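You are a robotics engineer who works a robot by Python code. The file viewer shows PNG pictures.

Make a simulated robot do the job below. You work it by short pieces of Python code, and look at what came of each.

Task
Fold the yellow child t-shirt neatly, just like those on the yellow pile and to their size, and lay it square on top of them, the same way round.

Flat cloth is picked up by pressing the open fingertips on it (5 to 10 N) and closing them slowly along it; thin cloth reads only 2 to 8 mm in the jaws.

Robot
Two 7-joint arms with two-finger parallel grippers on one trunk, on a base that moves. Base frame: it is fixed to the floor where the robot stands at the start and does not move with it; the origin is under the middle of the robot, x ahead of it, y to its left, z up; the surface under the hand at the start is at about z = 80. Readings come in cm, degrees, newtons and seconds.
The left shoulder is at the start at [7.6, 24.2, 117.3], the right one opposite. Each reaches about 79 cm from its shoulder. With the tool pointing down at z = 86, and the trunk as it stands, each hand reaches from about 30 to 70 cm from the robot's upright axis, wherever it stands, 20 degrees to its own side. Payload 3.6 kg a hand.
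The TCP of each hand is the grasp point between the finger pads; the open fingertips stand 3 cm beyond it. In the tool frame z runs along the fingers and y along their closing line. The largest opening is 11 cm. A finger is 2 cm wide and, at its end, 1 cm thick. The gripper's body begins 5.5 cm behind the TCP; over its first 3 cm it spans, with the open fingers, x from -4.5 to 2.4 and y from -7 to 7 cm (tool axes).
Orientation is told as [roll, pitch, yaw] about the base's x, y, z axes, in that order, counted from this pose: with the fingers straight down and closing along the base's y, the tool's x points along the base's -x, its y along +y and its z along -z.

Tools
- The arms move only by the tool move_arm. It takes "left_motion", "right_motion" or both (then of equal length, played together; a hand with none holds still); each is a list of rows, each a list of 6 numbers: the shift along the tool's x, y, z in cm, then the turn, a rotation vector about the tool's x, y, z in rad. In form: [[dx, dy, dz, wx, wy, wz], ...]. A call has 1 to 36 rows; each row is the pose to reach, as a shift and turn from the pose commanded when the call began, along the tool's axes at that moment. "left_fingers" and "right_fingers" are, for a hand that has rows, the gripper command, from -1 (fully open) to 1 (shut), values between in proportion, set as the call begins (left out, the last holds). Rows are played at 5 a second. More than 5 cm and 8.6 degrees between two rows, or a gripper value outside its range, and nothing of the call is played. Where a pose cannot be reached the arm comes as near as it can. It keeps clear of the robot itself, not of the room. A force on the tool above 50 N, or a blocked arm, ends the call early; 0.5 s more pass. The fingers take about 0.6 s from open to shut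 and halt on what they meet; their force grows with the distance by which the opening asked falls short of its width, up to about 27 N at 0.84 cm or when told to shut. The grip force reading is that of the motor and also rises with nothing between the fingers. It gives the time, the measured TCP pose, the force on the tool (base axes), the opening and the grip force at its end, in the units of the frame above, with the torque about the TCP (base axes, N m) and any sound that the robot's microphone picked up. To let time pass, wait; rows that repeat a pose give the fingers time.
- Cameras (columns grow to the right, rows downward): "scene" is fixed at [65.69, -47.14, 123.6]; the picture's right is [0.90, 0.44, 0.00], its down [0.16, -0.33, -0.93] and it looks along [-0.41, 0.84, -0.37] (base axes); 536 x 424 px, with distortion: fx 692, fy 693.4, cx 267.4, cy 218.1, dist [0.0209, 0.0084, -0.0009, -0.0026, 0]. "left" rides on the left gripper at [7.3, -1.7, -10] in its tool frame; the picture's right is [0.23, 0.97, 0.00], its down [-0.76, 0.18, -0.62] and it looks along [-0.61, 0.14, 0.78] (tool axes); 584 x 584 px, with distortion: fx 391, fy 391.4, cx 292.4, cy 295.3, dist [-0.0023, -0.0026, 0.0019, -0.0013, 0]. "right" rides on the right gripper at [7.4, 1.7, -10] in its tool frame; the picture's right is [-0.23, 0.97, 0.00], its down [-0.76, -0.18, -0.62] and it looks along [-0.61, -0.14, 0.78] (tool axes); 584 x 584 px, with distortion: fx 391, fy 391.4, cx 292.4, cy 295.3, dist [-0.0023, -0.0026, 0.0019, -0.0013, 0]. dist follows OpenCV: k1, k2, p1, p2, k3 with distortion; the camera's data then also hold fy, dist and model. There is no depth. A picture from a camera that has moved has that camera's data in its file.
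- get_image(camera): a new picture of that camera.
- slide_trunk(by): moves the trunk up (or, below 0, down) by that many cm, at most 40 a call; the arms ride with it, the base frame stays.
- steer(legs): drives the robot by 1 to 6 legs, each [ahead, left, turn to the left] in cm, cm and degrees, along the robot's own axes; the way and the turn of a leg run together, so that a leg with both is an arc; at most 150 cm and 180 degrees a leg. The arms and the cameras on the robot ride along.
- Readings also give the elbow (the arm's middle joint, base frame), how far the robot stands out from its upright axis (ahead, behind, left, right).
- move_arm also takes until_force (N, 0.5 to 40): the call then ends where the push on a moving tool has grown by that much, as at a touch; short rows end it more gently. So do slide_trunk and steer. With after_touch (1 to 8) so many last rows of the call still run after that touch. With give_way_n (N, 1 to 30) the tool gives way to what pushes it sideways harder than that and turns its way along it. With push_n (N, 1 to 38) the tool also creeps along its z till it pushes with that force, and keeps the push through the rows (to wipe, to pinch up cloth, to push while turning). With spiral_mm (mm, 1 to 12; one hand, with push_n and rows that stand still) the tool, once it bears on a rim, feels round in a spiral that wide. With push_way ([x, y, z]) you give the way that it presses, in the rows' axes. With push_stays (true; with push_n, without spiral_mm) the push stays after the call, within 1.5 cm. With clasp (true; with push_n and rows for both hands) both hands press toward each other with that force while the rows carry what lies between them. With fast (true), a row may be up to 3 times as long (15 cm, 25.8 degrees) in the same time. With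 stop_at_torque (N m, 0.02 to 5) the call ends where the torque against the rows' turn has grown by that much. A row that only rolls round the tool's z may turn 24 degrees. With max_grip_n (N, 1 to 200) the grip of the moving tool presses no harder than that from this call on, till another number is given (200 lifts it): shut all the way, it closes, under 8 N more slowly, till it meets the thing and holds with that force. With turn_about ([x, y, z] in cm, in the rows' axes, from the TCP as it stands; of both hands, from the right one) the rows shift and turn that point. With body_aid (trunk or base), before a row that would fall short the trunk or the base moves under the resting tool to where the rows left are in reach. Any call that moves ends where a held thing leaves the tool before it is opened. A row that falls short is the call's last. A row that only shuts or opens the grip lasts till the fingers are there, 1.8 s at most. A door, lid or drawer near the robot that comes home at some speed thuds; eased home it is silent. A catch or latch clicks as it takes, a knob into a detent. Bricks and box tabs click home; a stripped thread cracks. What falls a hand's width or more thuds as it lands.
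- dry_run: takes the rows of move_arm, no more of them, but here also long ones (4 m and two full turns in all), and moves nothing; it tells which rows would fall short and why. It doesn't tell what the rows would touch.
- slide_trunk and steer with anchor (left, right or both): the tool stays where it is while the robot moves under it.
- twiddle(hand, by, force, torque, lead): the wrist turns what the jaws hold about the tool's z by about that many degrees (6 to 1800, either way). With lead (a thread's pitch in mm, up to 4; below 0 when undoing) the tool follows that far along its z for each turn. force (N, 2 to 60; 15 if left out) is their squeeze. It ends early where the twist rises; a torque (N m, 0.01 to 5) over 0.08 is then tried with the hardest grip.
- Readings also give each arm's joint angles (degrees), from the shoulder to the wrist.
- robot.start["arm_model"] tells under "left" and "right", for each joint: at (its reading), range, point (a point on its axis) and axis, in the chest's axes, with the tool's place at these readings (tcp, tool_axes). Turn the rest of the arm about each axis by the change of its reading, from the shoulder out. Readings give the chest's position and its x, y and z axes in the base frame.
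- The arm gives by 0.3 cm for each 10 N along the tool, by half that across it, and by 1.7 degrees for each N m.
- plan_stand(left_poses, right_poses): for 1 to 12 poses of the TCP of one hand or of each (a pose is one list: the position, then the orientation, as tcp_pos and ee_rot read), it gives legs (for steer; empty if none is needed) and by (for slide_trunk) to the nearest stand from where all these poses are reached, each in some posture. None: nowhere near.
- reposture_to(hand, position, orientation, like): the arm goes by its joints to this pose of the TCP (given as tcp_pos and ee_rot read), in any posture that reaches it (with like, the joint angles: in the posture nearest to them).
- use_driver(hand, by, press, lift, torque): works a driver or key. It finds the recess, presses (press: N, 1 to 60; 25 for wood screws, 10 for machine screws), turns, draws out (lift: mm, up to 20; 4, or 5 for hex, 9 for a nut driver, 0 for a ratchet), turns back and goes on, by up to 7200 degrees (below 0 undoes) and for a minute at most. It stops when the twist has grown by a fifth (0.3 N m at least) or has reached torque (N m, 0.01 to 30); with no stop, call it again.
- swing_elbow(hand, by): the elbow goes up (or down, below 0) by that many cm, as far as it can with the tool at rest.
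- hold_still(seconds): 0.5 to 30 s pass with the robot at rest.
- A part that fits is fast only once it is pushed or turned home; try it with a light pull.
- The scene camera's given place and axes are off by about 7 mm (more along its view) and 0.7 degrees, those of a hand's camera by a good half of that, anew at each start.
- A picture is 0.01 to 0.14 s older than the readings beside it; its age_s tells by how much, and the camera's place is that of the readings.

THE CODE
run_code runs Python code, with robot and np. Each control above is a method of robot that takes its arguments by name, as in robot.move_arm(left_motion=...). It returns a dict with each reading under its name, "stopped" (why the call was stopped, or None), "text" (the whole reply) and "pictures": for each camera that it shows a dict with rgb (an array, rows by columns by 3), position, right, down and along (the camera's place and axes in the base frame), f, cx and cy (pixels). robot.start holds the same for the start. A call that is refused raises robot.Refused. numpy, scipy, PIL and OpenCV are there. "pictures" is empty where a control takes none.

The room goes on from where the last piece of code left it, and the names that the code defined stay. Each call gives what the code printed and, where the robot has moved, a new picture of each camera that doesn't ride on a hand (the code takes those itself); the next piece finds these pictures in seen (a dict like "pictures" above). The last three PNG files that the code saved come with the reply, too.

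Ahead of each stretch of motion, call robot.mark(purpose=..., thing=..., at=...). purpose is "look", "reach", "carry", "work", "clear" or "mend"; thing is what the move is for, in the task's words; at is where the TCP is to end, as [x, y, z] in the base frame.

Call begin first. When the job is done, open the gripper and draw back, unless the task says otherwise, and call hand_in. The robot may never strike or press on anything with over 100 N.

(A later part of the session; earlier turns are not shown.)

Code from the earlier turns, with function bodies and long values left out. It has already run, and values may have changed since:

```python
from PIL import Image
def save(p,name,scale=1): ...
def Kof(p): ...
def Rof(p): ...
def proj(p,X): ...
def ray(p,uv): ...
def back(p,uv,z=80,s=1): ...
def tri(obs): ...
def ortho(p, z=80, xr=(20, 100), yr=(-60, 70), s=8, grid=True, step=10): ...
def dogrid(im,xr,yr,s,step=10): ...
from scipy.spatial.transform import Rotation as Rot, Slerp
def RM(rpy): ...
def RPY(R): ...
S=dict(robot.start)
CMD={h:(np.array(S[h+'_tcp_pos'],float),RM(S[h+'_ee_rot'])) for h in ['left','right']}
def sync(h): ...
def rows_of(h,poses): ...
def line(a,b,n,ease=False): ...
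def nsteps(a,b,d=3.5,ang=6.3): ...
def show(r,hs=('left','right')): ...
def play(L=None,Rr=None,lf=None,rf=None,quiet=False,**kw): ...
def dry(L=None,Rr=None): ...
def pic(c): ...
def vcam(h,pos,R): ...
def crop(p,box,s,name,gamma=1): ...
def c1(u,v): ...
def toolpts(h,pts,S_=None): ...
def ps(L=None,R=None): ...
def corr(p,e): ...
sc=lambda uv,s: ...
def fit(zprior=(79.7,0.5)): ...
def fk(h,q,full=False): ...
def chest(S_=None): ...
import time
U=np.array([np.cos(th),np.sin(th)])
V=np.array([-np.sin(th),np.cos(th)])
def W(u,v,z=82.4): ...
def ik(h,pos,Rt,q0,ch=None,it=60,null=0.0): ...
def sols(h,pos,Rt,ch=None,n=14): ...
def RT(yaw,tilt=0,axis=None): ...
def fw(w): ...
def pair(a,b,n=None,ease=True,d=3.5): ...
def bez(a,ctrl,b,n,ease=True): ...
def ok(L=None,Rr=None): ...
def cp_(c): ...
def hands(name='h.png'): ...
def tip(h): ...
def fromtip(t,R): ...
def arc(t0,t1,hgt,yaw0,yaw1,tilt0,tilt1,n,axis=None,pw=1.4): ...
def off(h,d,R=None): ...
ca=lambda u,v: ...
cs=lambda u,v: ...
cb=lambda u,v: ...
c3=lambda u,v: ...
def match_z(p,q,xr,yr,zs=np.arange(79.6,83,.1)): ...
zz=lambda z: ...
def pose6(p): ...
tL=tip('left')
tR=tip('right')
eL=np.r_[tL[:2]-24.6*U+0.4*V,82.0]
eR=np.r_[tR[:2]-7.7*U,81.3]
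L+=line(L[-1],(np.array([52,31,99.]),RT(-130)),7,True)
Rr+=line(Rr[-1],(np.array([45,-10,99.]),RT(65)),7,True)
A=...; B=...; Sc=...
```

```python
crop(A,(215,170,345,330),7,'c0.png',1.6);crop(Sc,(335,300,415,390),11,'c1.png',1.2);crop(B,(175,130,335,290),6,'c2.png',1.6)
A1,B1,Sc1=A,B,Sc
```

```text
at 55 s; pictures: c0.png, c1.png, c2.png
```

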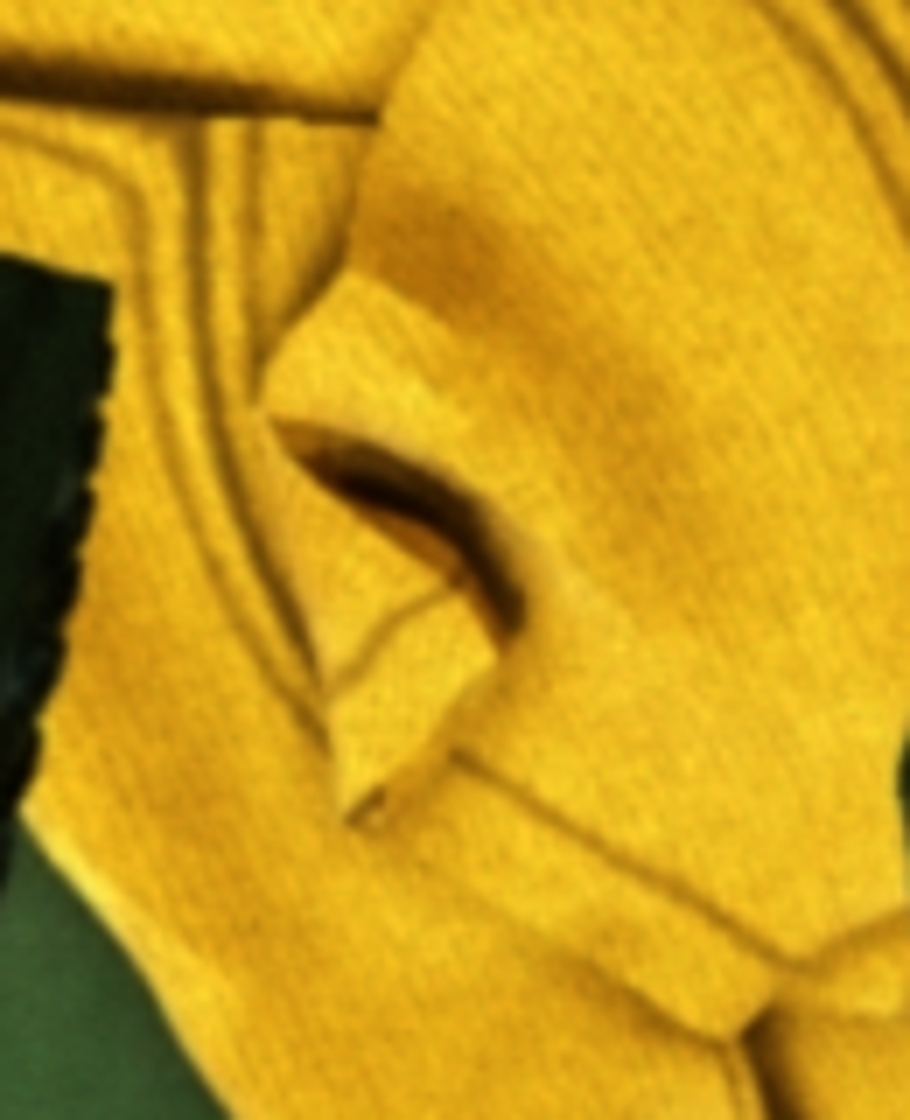

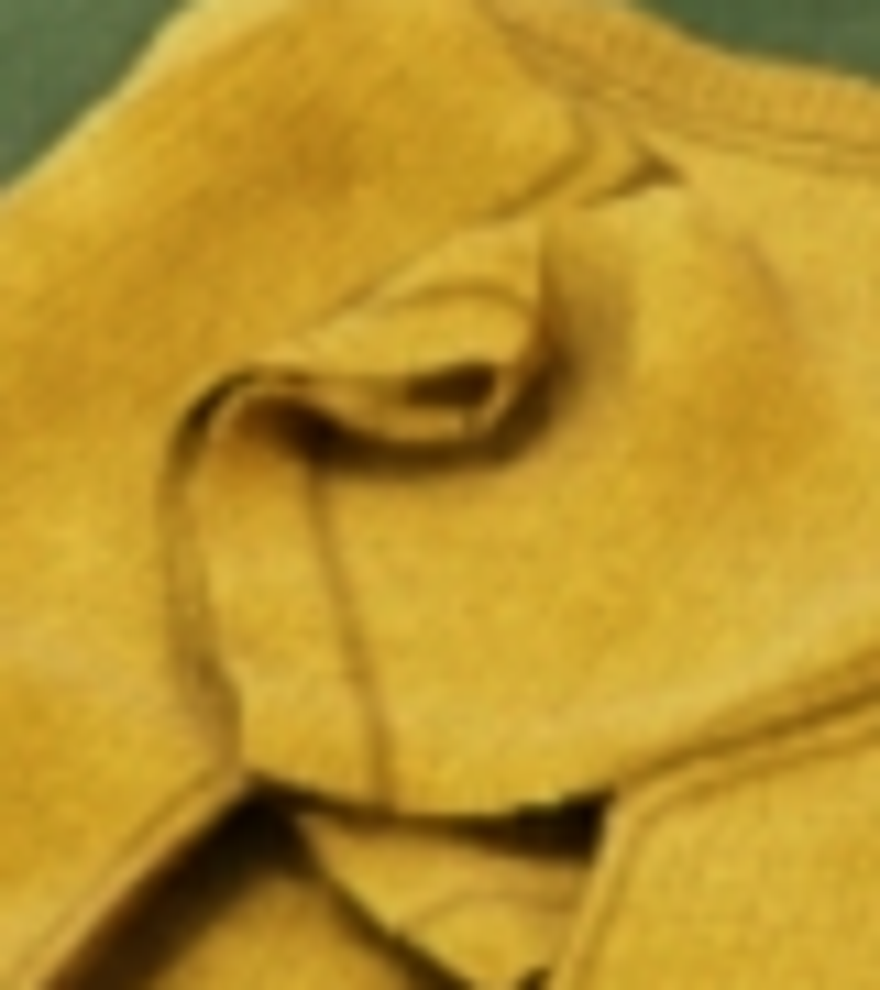

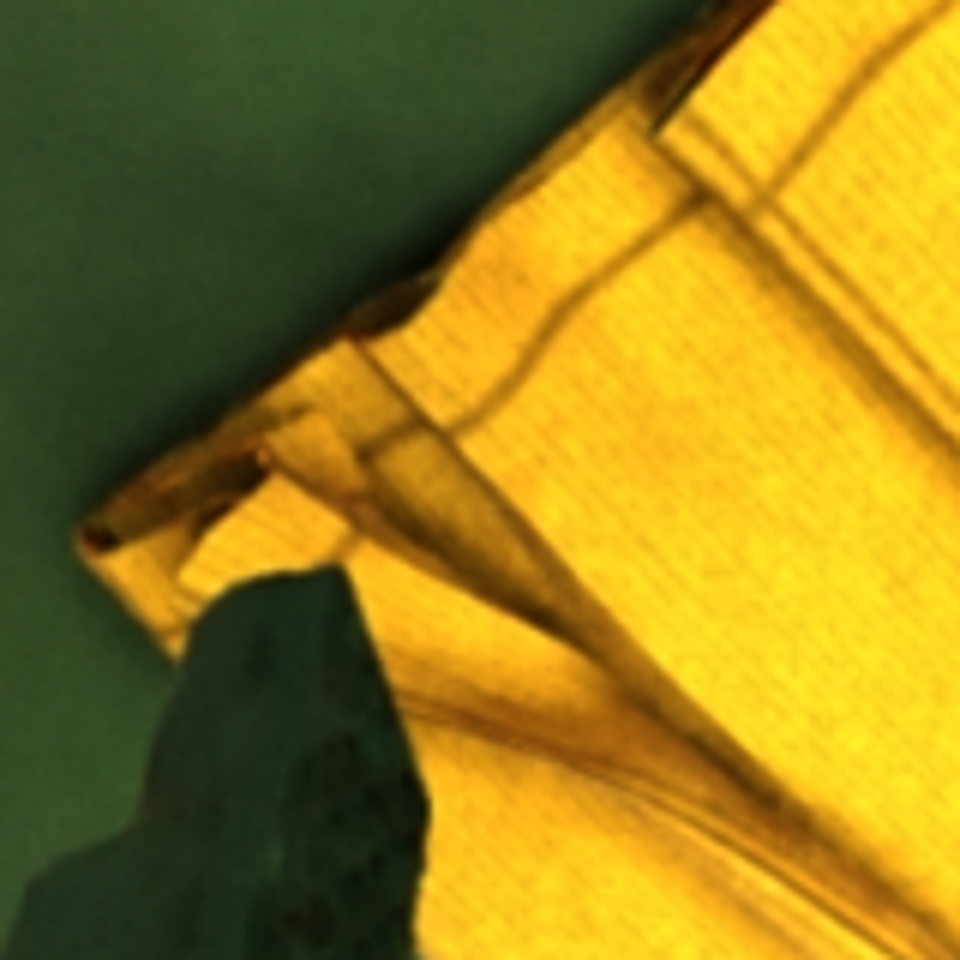

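```python
ca=lambda u,v:(215+(u+.5)/7-.5,170+(v+.5)/7-.5);cs=lambda u,v:(335+(u+.5)/11-.5,300+(v+.5)/11-.5);cb=lambda u,v:(175+(u+.5)/6-.5,130+(v+.5)/6-.5)
for n,a,b in [('tip',ca(497,657),cs(495,405)),('crease low',ca(345,820),cs(245,372)),('crease up',ca(265,405),cs(545,215)),('cuff low',ca(725,1040),cs(245,770)),('seam top near',ca(197,122),cs(655,165)),('colN',(151,136),(378,295.5)),('colF',(287,48),(459,313)),('shF',(340,56),(479,317)),('shN',(149,172),(367,292))]:
    X,e=tri([(A1,a,1),(Sc1,b,1)]);print(n,X.round(1),np.round(e[0],2))
for n,a,z in [('fold corner',cb(80,540),80.4),('flap corner',cb(178,580),81.5),('crease',cb(262,455),81.2),('wrinkle',cb(348,338),80.7),('near fold corner',(358,77),80.5)]: print(n,back(B1,a,z).round(1))
C_NOW=chest()
def chest_at(bx,by,hd,t):
    f=t/-9.6; p=np.array([5.72+3.65*f,0,117.64-9.6*f]); pit=9.06+5.9*f
    Rz=Rot.from_euler('z',hd,degrees=True).as_matrix()
    return np.array([bx,by,0])+Rz@p, Rz@Rot.from_euler('y',pit,degrees=True).as_matrix()
def emu(T,alt):
    cp,cR=chest();D=cR@alt[1].T
    return [(cp+D@(p-alt[0]),D@R) for p,R in T]
def qdry(L,Rr):
    r=robot.dry_run(left_motion=rows_of('left',L),right_motion=rows_of('right',Rr));return r['text']
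X=np.array([1.,0,0])
def half(tl=0):
    a=np.array([55.0,31.5,80.3]);b=np.array([43.3,31.2,80.3]);dl=np.array([1.3,-37.5,1.5])
    L=[fromtip(a+zz(8),RT(-178)),fromtip(a,RT(-178))]+arc(a,a+dl,16,-178,-178,0,tl,8,X)
    Rr=[fromtip(b+zz(8),RT(2)),fromtip(b,RT(2))]+arc(b,b+dl,16,2,2,0,tl,8,X)
    return L,Rr
t0=time.time()
for st in [(0,0,0,-9.6),(-.3,8,0,-9.6),(-.6,15,0,-9.6),(-.8,22,0,-9.6),(5,8,0,0),(5,15,0,0),(5,15,-15,0),(3,22,-30,0),(5,8,-15,0)]:
    L,Rr=half();alt=chest_at(*st);print(st,qdry(emu(L,alt),emu(Rr,alt)),round(time.time()-t0))
```

```text
tip [47.  22.3 81.6] 0.04
crease low [44.5 21.2 81.9] 0.12
crease up [46.3 26.3 81.7] 0.05
cuff low [46.7 15.3 81.1] 0.01
seam top near [47.  29.2 81. ] 0.11
colN [43.  34.9 80.1] 0.02
colF [53.9 35.3 79.9] 0.03
shF [56.6 33.6 80.9] 0.02
shN [41.9 33.2 81.2] 0.06
fold corner [56.2 -9.1 80.4]
flap corner [55.  -8.2 81.5]
crease [53.1 -8.7 81.2]
wrinkle [51.3 -9.  80.7]
near fold corner [40.  -9.4 80.5]
(0, 0, 0, -9.6) right hand would fall short: row 1, 2, 3, 4, 5 (row 1: joint 2 at its end (1 is at the shoulder); short by 12.2 cm and 18.0 degrees; another posture of the arm reaches the last pose; with body_aid the robot looks for a place from which the rows are in reach) 0
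(-0.3, 8, 0, -9.6) left hand would fall short: row 10 (row 10: joint 2 at its end (1 is at the shoulder); short by 0.6 cm and 0.0 degrees; no clear posture reaches the last pose from here; it does with the base 0.0 cm ahead and -10.0 to the left; it does with the tool turned by [-30.0, -1.0, 0.0] degrees about the base axes; with body_aid the robot looks for a place from which the rows are in reach)
right hand would fall short: row 1, 2, 3, 4 (row 1: joint 2 at its end (1 is at the shoulder); short by 4.0 cm and 7.0 degrees; another posture of the arm reaches the last pose; with body_aid the robot looks for a place from which the rows are in reach) 1
(-0.6, 15, 0, -9.6) left hand would fall short: row 8, 9, 10 (row 8: joint 2 at its end (1 is at the shoulder); short by 5.1 cm and 0.0 degrees; no clear posture reaches the last pose from here; it does with the base 0.0 cm ahead and -20.0 to the left; with body_aid the robot looks for a place from which the rows are in reach) 1
(-0.8, 22, 0, -9.6) left hand would fall short: row 7, 8, 9, 10 (row 7: joint 2 at its end (1 is at the shoulder); short by 5.3 cm and 0.0 degrees; no clear posture reaches the last pose from here; it does with the base 0.0 cm ahead and -20.0 to the left; with body_aid the robot looks for a place from which the rows are in reach) 1
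(5, 8, 0, 0) left hand would fall short: row 10 (row 10: joint 2 at its end (1 is at the shoulder); short by 0.8 cm and 0.0 degrees; no clear posture reaches the last pose from here; it does with the base 10.0 cm ahead and 0.0 to the left; it does with the tool turned by [-10.0, -11.0, 1.0] degrees about the base axes; with body_aid the robot looks for a place from which the rows are in reach)
right hand would fall short: row 1, 2, 3, 4 (row 1: joint 2 at its end (1 is at the shoulder); short by 4.5 cm and 7.0 degrees; another posture of the arm reaches the last pose; with body_aid the robot looks for a place from which the rows are in reach) 2
(5, 15, 0, 0) left hand would fall short: row 8, 9, 10 (row 8: joint 2 at its end (1 is at the shoulder); short by 3.0 cm and 0.0 degrees; no clear posture reaches the last pose from here; it does with the base 7.1 cm ahead and -7.1 to the left; it does with the tool turned by [-20.0, -22.0, 2.0] degrees about the base axes; with body_aid the robot looks for a place from which the rows are in reach) 2
(5, 15, -15, 0) right hand would fall short: row 1, 2, 3, 4 (row 1: joint 2 at its end (1 is at the shoulder); short by 7.1 cm and 8.0 degrees; another posture of the arm reaches the last pose; with body_aid the robot looks for a place from which the rows are in reach) 2
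(3, 22, -30, 0) right hand would fall short: row 1, 2, 3, 4, 5 (row 1: joint 2 at its end (1 is at the shoulder); short by 10.2 cm and 8.0 degrees; another posture of the arm reaches the last pose; with body_aid the robot looks for a place from which the rows are in reach) 3
(5, 8, -15, 0) right hand would fall short: row 1, 2, 3, 4, 5 (row 1: joint 2 at its end (1 is at the shoulder); short by 14.6 cm and 15.0 degrees; another posture of the arm reaches the last pose; with body_aid the robot looks for a place from which the rows are in reach) 3
at 55 s; pictures: scene
```

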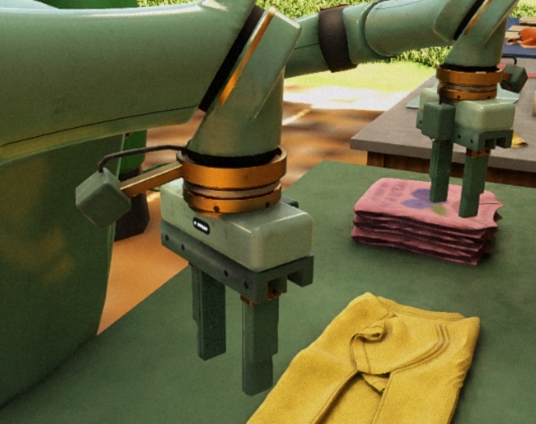

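```python
print(S['time_s'],CMD['left'][0],CMD['right'][0])
nD=np.array([-.94,.33,0]);mD=np.array([46.6,23.0,0])
robot.mark(purpose='mend',thing='yellow child t-shirt, far sleeve tip and far hem corner',at=[50,21.8,87])
L,Rr=pair(fromtip(mD-3.8*nD+zz(84.2),RT(-150)),fromtip([57.8,-7.3,84.0],RT(30)),n=8)
if ok(L,Rr):
    r=play(L,Rr,fw(.3),fw(.3));print(r['chest position'])
    A,B=hands();Sc=cp_('scene')
    print('sleeve z',match_z(A1,A,(46,49),(16,20)),match_z(A1,A,(44,47),(21,26)),match_z(A1,A,(42,45),(24,29)))
    Image.fromarray(np.hstack([ortho(A,81.3,(36,58),(12,34),26,step=5),ortho(B,80.8,(44,66),(-14,8),26,step=5)])).save('o.png')
```

```text
55.2 [52. 31. 99.] [ 45. -10.  99.]
every row is in reach
t 57.3 stopped None
  left [50.15, 21.83, 86.89] [-0.1, -0.5, -150.2] F [0.1, -0.2, 0.1] w 0.25 g 0.0 elb [33.91, 45.8, 105.7] q [100.5, 49.0, -86.9, 110.6, 123.3, -110.6, -52.9]
  right [57.83, -7.31, 86.56] [0.1, 0.0, 29.9] F [-0.4, 0.0, 0.0] w 0.39 g 0.0 elb [41.71, -30.89, 110.7] q [112.8, 17.6, -104.9, 81.0, 127.7, -94.3, 60.0]
[9.44, -0.0, 107.88]
sleeve z (np.float64(82.3), np.float64(0.26612025496822916)) (np.float64(81.7), np.float64(0.7470657698143265)) (np.float64(80.7), np.float64(0.30073872041249095))
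at 57 s; pictures: scene, h.png, o.png
```

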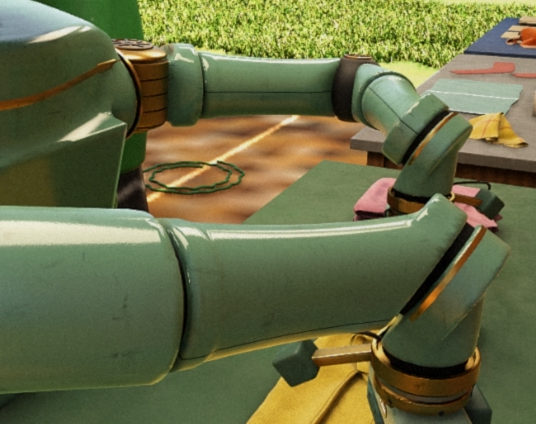

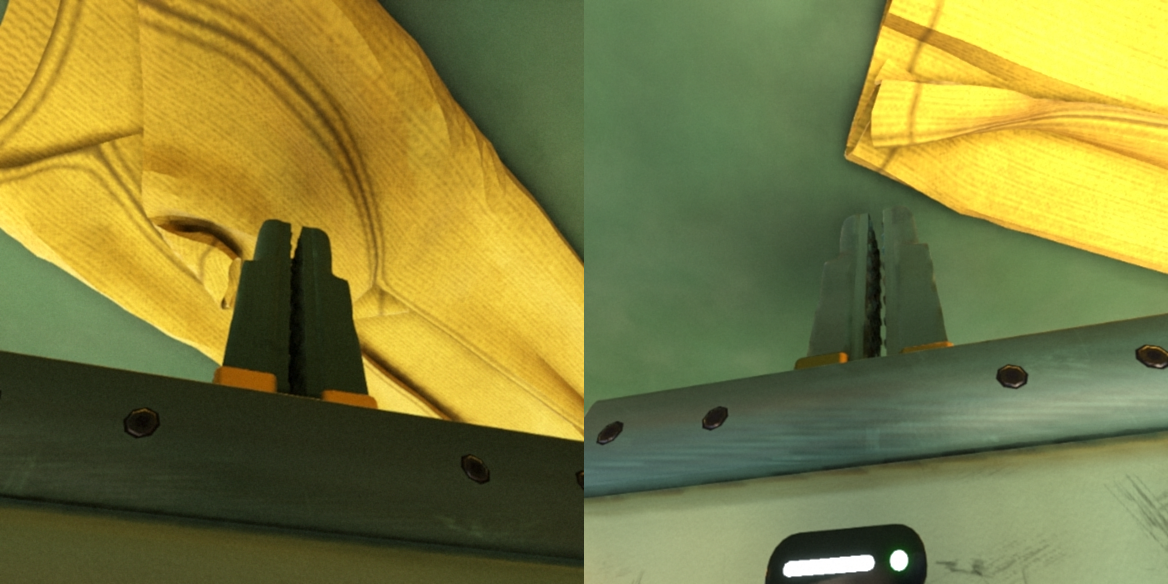

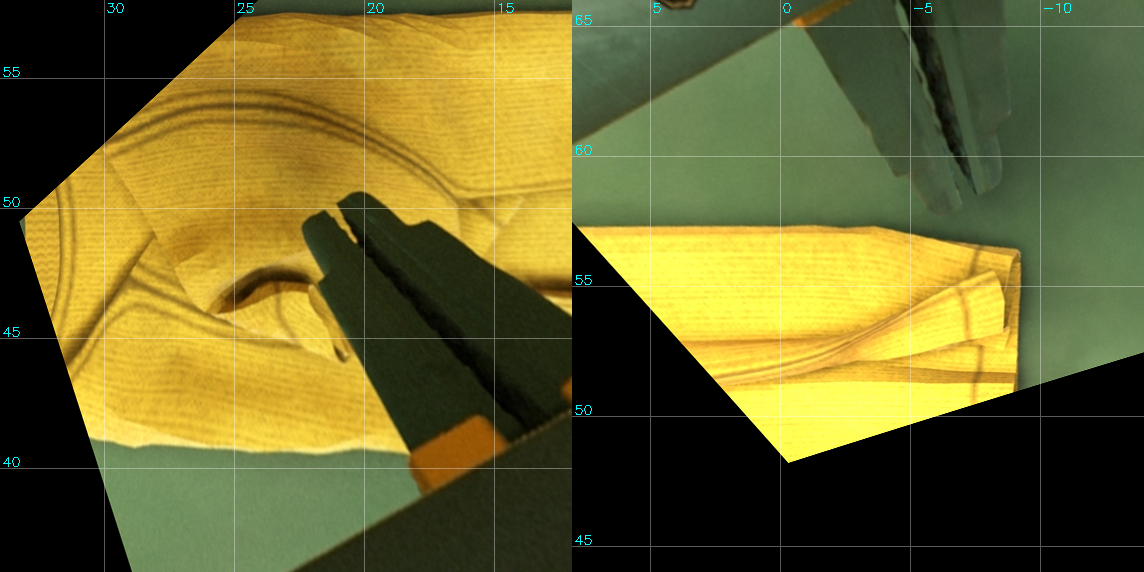

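```python
Xc,e=tri([(B1,cb(178,580),1),(B,(873-584,146),1)]);print('flap corner',Xc.round(1),e)
print('fold',tri([(B1,cb(80,540),1),(B,(846-584,156),1)])[0].round(1))
sync('left');sync('right')
zb=float(np.clip(Xc[2]-0.4,80.85,81.2));print(zb)
RLd=RT(-155);RRd=RT(22)
L=[fromtip(mD+s*nD+zz(z),RLd) for s,z in [(-3.6,82.8),(-3.2,81.8),(-2.5,81.4),(-1.5,81.3),(-.4,81.3),(.7,81.3),(1.8,81.35),(2.9,81.4),(4,81.45),(5,81.6),(5.8,82.4),(6,84),(5.6,86.5)]]
Rr=[fromtip([x,-7.3,z],RRd) for x,z in [(57.7,82.5),(57.5,81.5),(57.1,zb+.1),(56.4,zb),(55.5,zb),(54.6,zb),(53.7,zb),(52.8,zb),(51.9,zb+.05),(51,zb+.2),(50.4,82.2),(51.3,83.6),(53,84)]]
robot.mark(purpose='mend',thing='yellow child t-shirt, brush far sleeve tip and hem corner flat',at=[float(x) for x in L[-1][0]])
if ok(L,Rr):
    r=play(L,Rr);print(r['chest position'])
    A,B=hands();Sc=cp_('scene');save(Sc,'s.png',2)
    Image.fromarray(np.hstack([ortho(A,81.1,(34,56),(12,34),26,step=5),ortho(B,80.6,(40,62),(-14,8),26,step=5)])).save('o.png')
```

```text
flap corner [55.5 -8.1 80.8] [np.float64(0.14348491863217894), np.float64(0.14348491863218799)]
fold [56.6 -9.1 79.9]
80.85
every row is in reach
t 60.4 stopped None
  left [41.38, 24.81, 89.48] [0.0, 0.4, -154.9] F [0.2, 0.1, 0.1] w 0.25 g 0.1 elb [28.2, 50.6, 107.1] q [103.5, 62.8, -85.6, 131.9, 128.1, -113.3, -48.6]
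  right [53.07, -7.26, 87.03] [0.0, 0.1, 21.7] F [-0.4, -0.3, 0.0] w 0.2 g 0.0 elb [41.0, -32.78, 112.49] q [116.5, 21.1, -107.4, 94.6, 126.8, -90.8, 75.8]
[9.45, 0.01, 107.87]
at 60 s; pictures: scene, h.png, s.png, o.png
```

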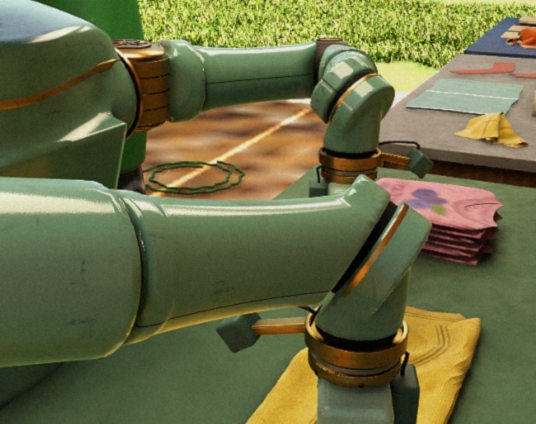

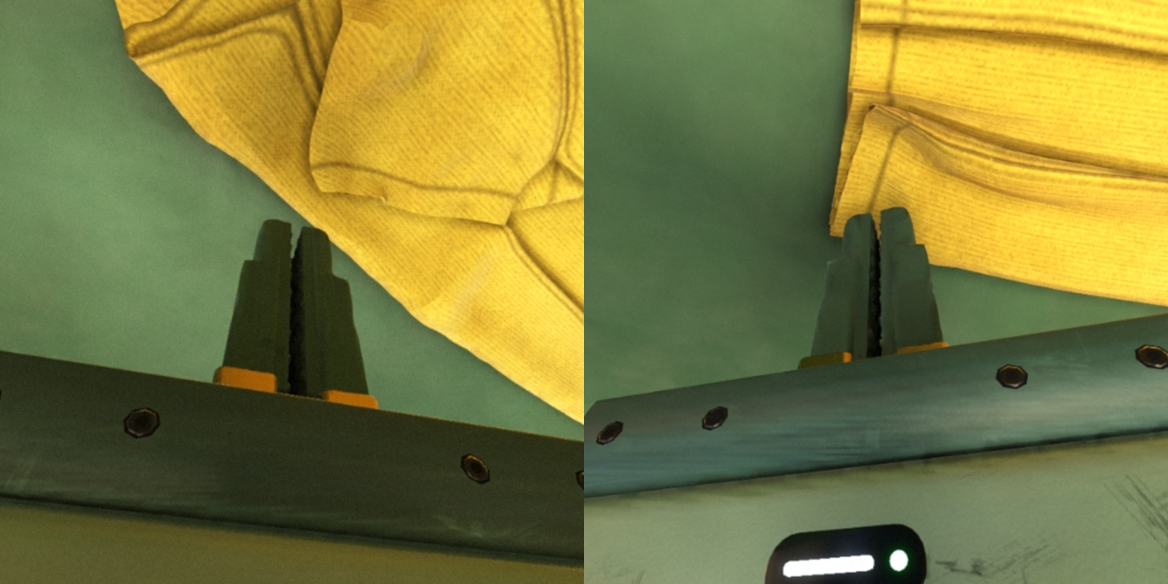

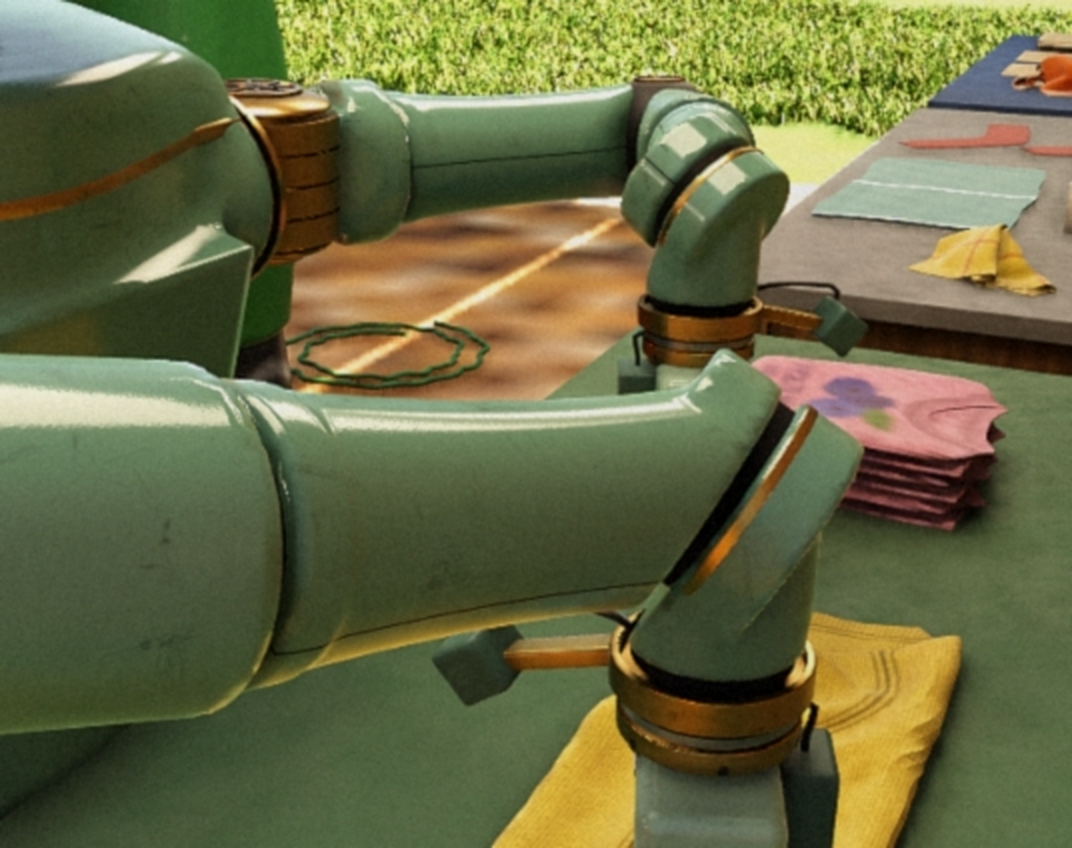

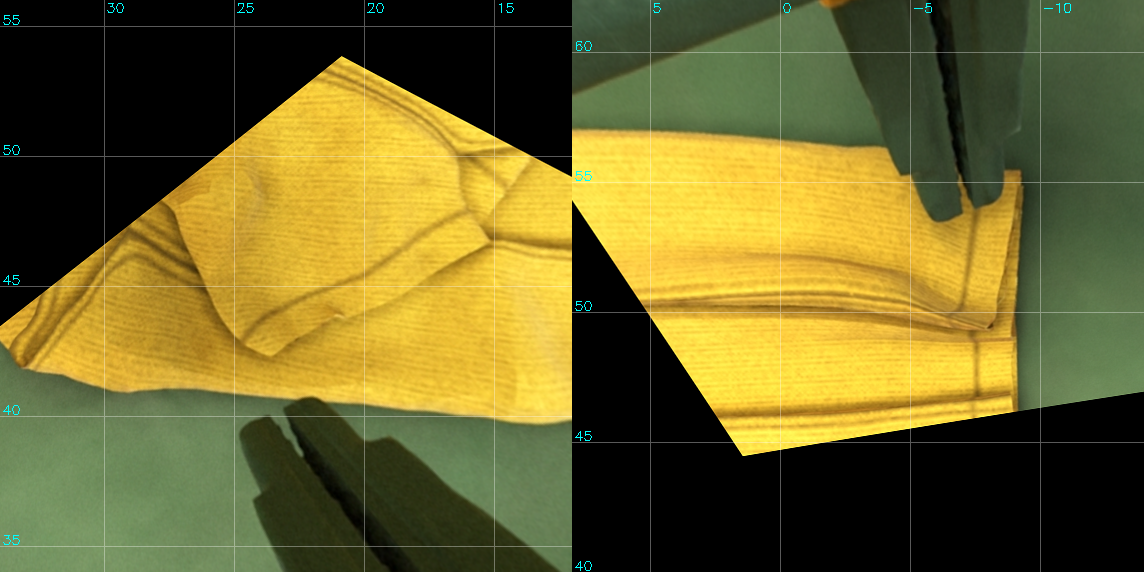

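```python
def hemarc(tl=-20,n=10):
    a=np.array([54.0,-7.2,80.3]);b=np.array([41.5,-7.4,80.3])
    L=arc(a,[55.8,31.5,82],17,-180,-180,0,tl,n,X);Rr=arc(b,[41.6,31.5,82],17,0,0,0,tl,n,X)
    return [fromtip(a+zz(6),RT(-180)),fromtip(a,RT(-180))]+L,[fromtip(b+zz(6),RT(0)),fromtip(b,RT(0))]+Rr
L,Rr=hemarc()
for t in (-9.9,-6,-3):
    alt=chest_at(0,0,0,t);print('A',t,qdry(emu(L[:7],alt),emu(Rr[:7],alt))[:400])
    for by in (18,22):
        alt=chest_at(-.04*by,by,0,t)
        L2=L[6:]+[fromtip([55.3,31.3,80.8],RT(-180)),fromtip([55.3,20,103],RT(-180))];R2=Rr[6:]+[fromtip([43,31.3,80.8],RT(0)),fromtip([43,20,103],RT(0))]
        print('B',t,by,qdry(emu(L2,alt),emu(R2,alt))[:500])
```

```text
A -9.9 every row is in reach
B -9.9 18 right hand would fall short: row 5, 6 (row 5: joint 2 at its end (1 is at the shoulder); short by 1.5 cm and 1.0 degrees; another posture of the arm reaches the last pose; with body_aid the robot looks for a place from which the rows are in reach)
B -9.9 22 every row is in reach
A -6 every row is in reach
B -6 18 right hand would fall short: row 5, 6 (row 5: joint 2 at its end (1 is at the shoulder); short by 1.9 cm and 1.0 degrees; another posture of the arm reaches the last pose; with body_aid the robot looks for a place from which the rows are in reach)
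B -6 22 every row is in reach
A -3 every row is in reach
B -3 18 right hand would fall short: row 5, 6 (row 5: joint 2 at its end (1 is at the shoulder); short by 2.6 cm and 1.0 degrees; another posture of the arm reaches the last pose; with body_aid the robot looks for a place from which the rows are in reach)
B -3 22 every row is in reach
at 60 s; pictures: scene
```

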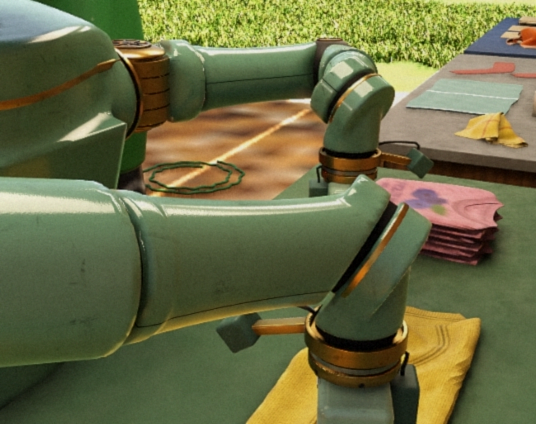

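```python
robot.mark(purpose='reach',thing='yellow child t-shirt, hem corners',at=[54,-7.2,83.3])
r=robot.slide_trunk(by=6);S.update(r);show(r);print(r['chest position'],r['trunk travel left (down, up)']);sync('left');sync('right')
gl=(np.array([54.2,-7.2,87.]),RT(-180));gr=(np.array([41.5,-7.4,87.]),RT(0))
L=bez(CMD['left'],[(56,18,96),(55.5,-3,94)],gl,13)
mid=(np.array([41.5,-7.4,91.]),RT(0));Rr=line(CMD['right'],mid,7,True)+line(mid,gr,6,True)
if ok(L,Rr):
    r=play(L,Rr,fw(3.3),fw(3.3));print(r['chest position'])
    A,B=hands();Sc=cp_('scene')
    Image.fromarray(np.hstack([ortho(A,80.4,(44,66),(-16,6),26,step=5),ortho(B,80.4,(32,54),(-16,6),26,step=5)])).save('o.png')
```

```text
t 61.7 stopped None
  left [41.45, 24.76, 95.32] [0.0, 0.3, -154.9] F [0.3, -0.2, 0.3] w 0.25 g 0.1 elb [26.92, 49.79, 112.09] q [95.3, 60.1, -81.3, 126.5, 128.2, -116.2, -50.0]
  right [53.19, -7.27, 92.93] [-0.1, 0.1, 21.7] F [0.0, -0.1, 0.0] w 0.2 g 0.1 elb [39.01, -32.01, 117.31] q [109.6, 19.7, -104.6, 87.9, 126.8, -94.3, 73.0]
[7.17, 0.01, 113.88] [-25.3, 51.0]
every row is in reach
t 64.6 stopped None
  left [54.09, -7.18, 87.09] [0.0, -0.3, -179.9] F [0.2, -0.1, 0.0] w 3.35 g 0.0 elb [38.7, 17.29, 106.5] q [86.9, -7.3, -81.1, 57.2, 108.8, -111.3, -80.4]
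  right [41.38, -7.47, 87.1] [0.1, 0.0, 0.1] F [-0.3, -0.3, 0.2] w 3.3 g 0.0 elb [38.4, -34.11, 117.1] q [110.3, 23.4, -114.3, 115.1, 111.8, -80.1, 112.9]
[7.04, -0.05, 113.92]
at 65 s; pictures: scene, h.png, o.png
```

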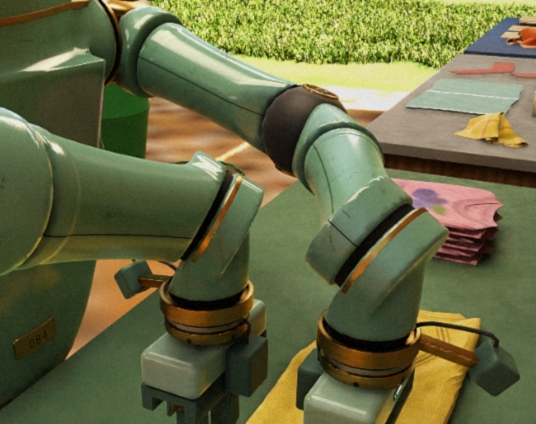

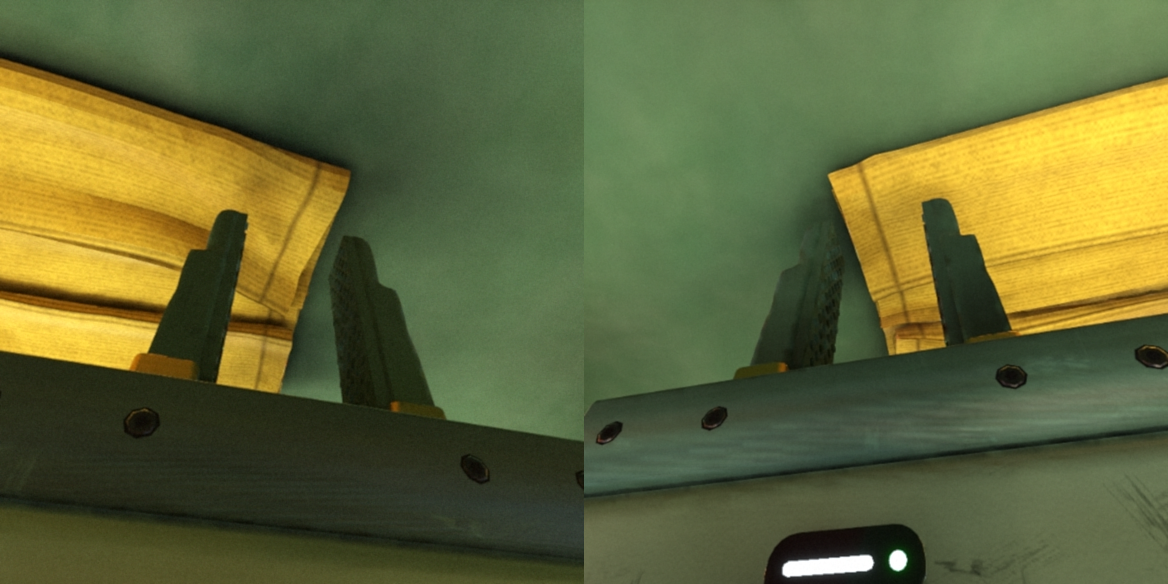

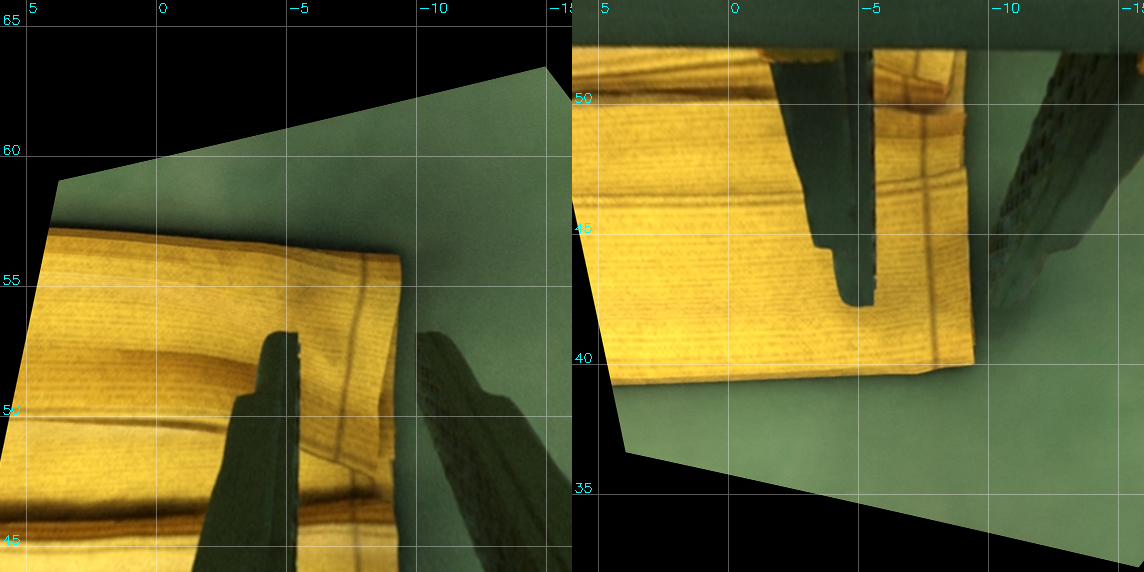

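```python
sync('left');sync('right')
L,Rr=pair((np.array([54.55,-7.1,83.7]),RT(-180)),(np.array([41.5,-7.2,83.7]),RT(0)),n=3)
play(L,Rr)
r=play([CMD['left']]*5,[CMD['right']]*5,push_n=7)
A0,B0=hands('h0.png')
if r['left_wrist_force'][2]>4 and r['right_wrist_force'][2]>4:
    robot.mark(purpose='work',thing='yellow child t-shirt, pinch hem',at=[54.55,-7.1,83.2])
    r=play([CMD['left']]*5,[CMD['right']]*5,1,1,push_n=7,max_grip_n=7.5)
    A,B=hands();Sc=cp_('scene')
```

```text
t 65.6 stopped None
  left [54.51, -7.07, 83.68] [-0.2, 0.1, -180.0] F [-0.2, 0.1, 0.5] w 3.35 g 0.1 elb [38.01, 16.71, 104.71] q [83.5, -8.6, -81.7, 53.2, 103.3, -107.0, -85.1]
  right [41.5, -7.15, 83.74] [-0.3, -0.1, 0.0] F [-0.2, 0.1, 0.5] w 3.3 g 0.0 elb [38.9, -33.3, 114.81] q [106.0, 21.7, -116.0, 112.4, 106.7, -78.3, 113.1]
t 66.9 stopped None
  left [54.53, -7.09, 83.24] [-0.2, 0.2, -180.0] F [-0.4, 0.6, 6.2] w 3.34 g 0.0 elb [37.91, 16.41, 104.49] q [83.0, -9.0, -81.7, 52.2, 102.5, -106.3, -85.9]
  right [41.48, -7.17, 83.24] [-0.3, -0.3, 0.1] F [0.7, 0.1, 6.1] w 3.3 g 0.2 elb [38.9, -33.22, 114.41] q [105.2, 21.6, -116.3, 112.1, 105.6, -77.9, 113.0]
t 70.1 stopped None
  left [54.48, -7.08, 83.28] [0.1, 0.5, 179.7] F [0.0, 0.8, 7.3] w 0.81 g 8.0 elb [37.91, 16.72, 104.42] q [82.9, -8.5, -81.6, 53.2, 102.1, -106.1, -85.8]
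  right [41.43, -7.1, 83.27] [-0.1, -0.4, 0.1] F [0.2, 1.1, 6.4] w 0.81 g 8.3 elb [38.9, -33.29, 114.39] q [105.2, 21.8, -116.2, 112.4, 105.4, -77.7, 113.1]
at 70 s; pictures: scene, h0.png, h.png
```

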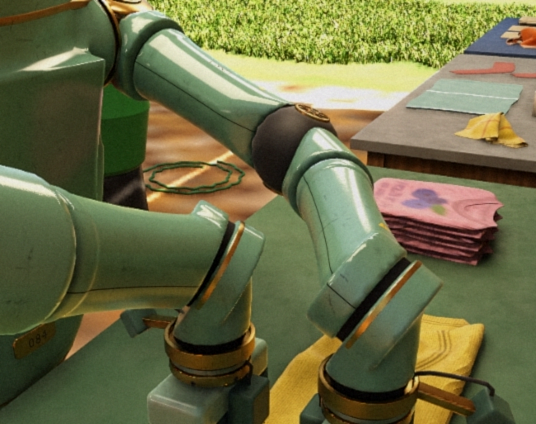

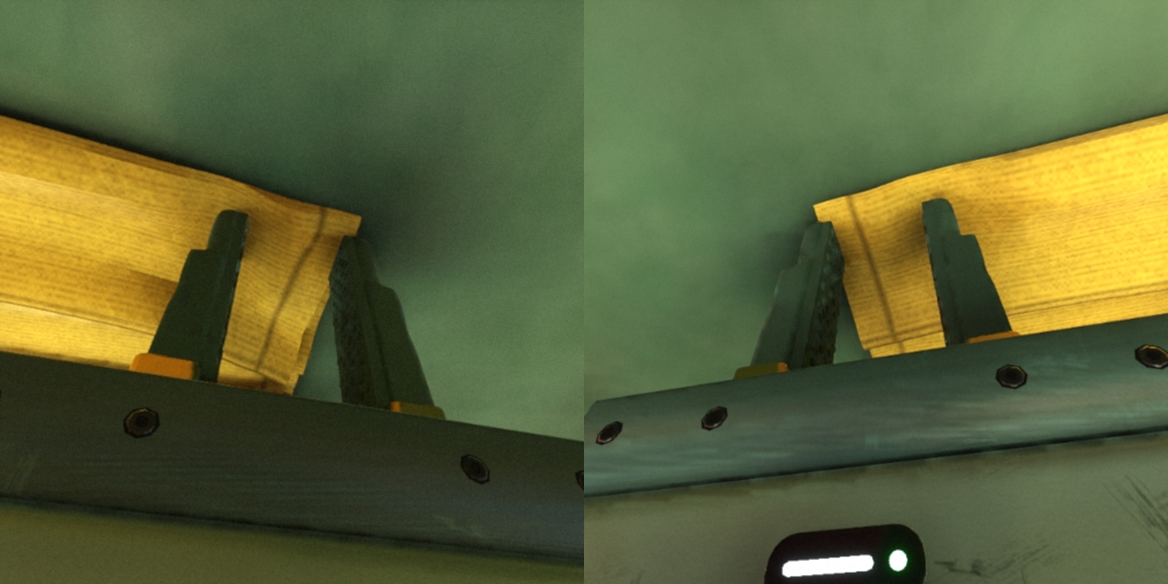

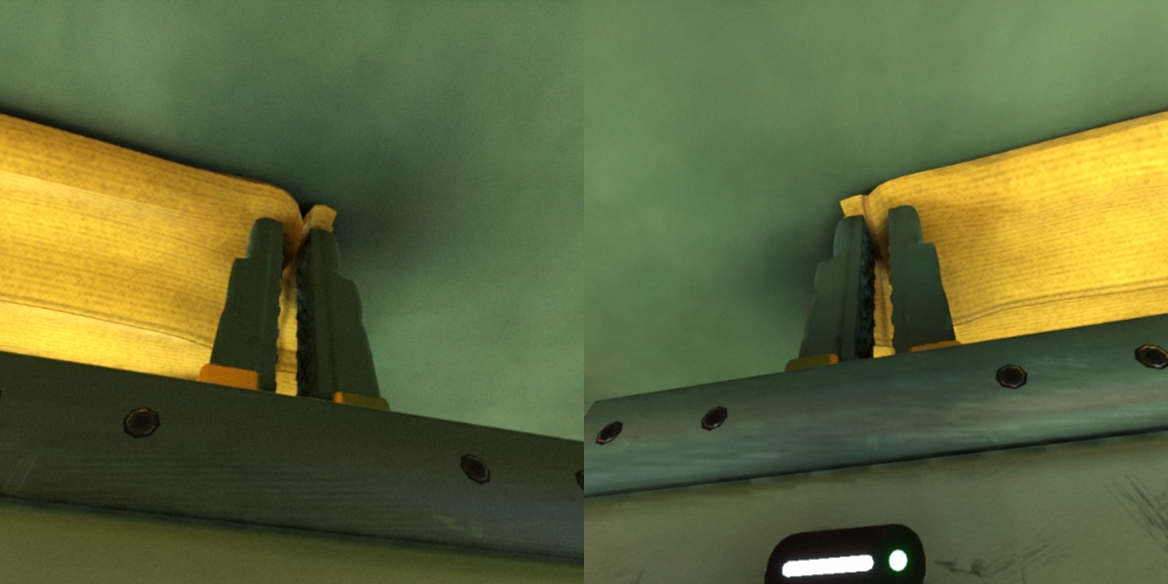

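```python
print(S['time_s'],S['left_width'],S['right_width'])
print('far shoulder now',back(Sc,(484,324),80.9).round(1),'before',back(Sc1,(479,317),80.9).round(1))
tL=tip('left');tR=tip('right');print(tL,tR)
HL=arc(tL,[54.65,28.3,82.0],15.3,179.8-360,-180,0,-20,22,X);HR=arc(tR,[41.6,28.3,82.0],15.3,0,0,0,-20,22,X)
HL=[(p+np.array([1.1*min(1,(i+1)/5),0,0]),R) for i,(p,R) in enumerate(HL)]
robot.mark(purpose='work',thing='yellow child t-shirt, fold hem up to the shoulders',at=[float(x) for x in HL[-1][0]])
k=11;print(HL[k-1][0],HR[k-1][0])
alt=chest_at(-.6,22,0,-3.8);t2=qdry(emu(HL[k-1:],alt),emu(HR[k-1:],alt));print(t2)
if ok(HL[:k],HR[:k]) and 'short' not in t2:
    r=play(HL[:k],HR[:k],1,1,max_grip_n=200)
    if not r['stopped'] and r['left_width']>.3 and r['right_width']>.3:
        r=robot.steer(legs=[[-0.6,22,0]],anchor='both');S.update(r);show(r);print(r['robot x, y, heading'],r['chest position'])
    A,B=hands();Sc=cp_('scene')
```

```text
70.1 0.81 0.81
far shoulder now [57.4 32.1 80.9] before [56.5 33.6 80.9]
[54.50615179 -7.08537299 80.2801188 ] [41.45095286 -7.10519942 80.27007768]
[55.6780759  11.12825804 99.39448266] [41.52547643 11.11834482 99.3894621 ]
every row is in reach
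every row is in reach
t 72.9 stopped None
  left [55.75, 11.15, 99.21] [9.8, -0.3, -180.0] F [0.6, -0.4, 0.3] w 0.72 g 5.8 elb [37.8, 35.89, 110.6] q [93.3, 27.0, -70.0, 85.4, 128.5, -120.7, -81.4]
  right [41.68, 11.13, 99.05] [-10.2, 0.6, -0.2] F [-0.4, -0.2, 0.0] w 0.78 g 9.0 elb [36.5, -13.42, 123.7] q [122.8, -15.0, -105.8, 76.0, 148.4, -103.7, 117.4]
t 78.3 stopped None
  left [55.79, 11.01, 99.19] [10.0, -0.1, -179.9] F [-0.1, 0.2, 0.0] w 0.72 g 5.1 elb [38.31, 36.81, 112.79] q [97.9, -12.1, -71.7, 47.9, 117.7, -114.3, -83.5]
  right [41.71, 10.97, 99.11] [-10.1, 0.4, -0.1] F [-0.3, -0.1, -0.1] w 0.78 g 8.5 elb [35.41, -12.92, 125.4] q [126.8, 24.8, -110.4, 114.1, 138.1, -99.9, 113.4]
[-0.65, 21.63, 0.3] [6.47, 21.84, 113.92]
at 78 s; pictures: scene, h.png
```

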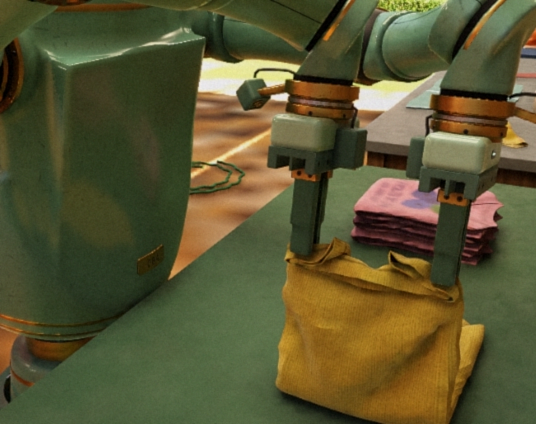

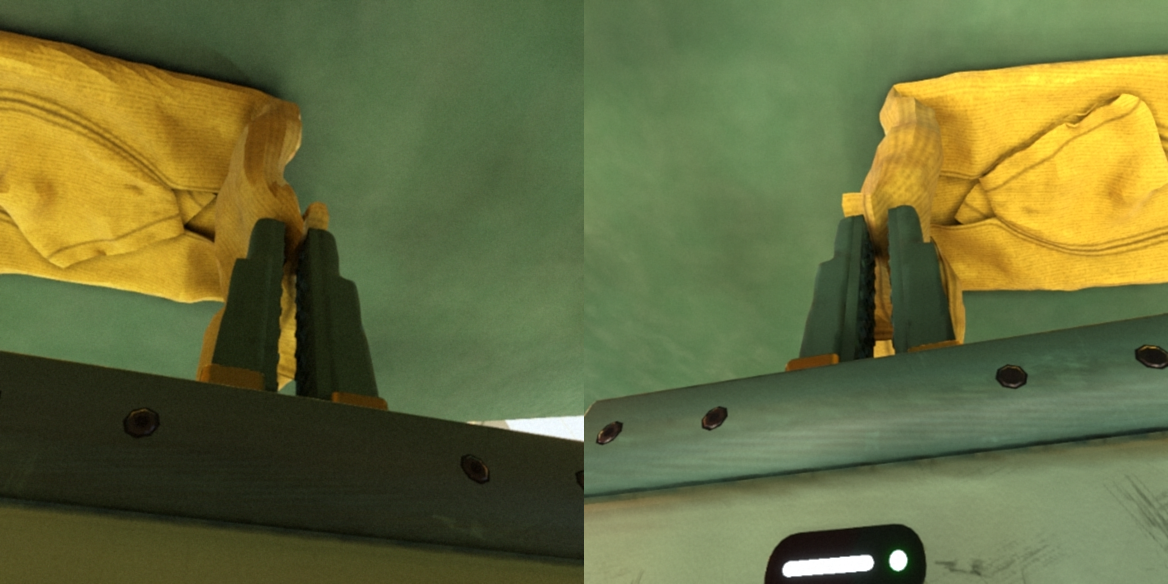

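```python
sync('left');sync('right')
Image.fromarray(np.hstack([ortho(A,80.8,(33,65),(5,37),18,step=5),ortho(B,80.8,(33,65),(5,37),18,step=5)])).save('o.png');save(Sc,'s.png',2)
```

```text
at 78 s; pictures: o.png, s.png
```

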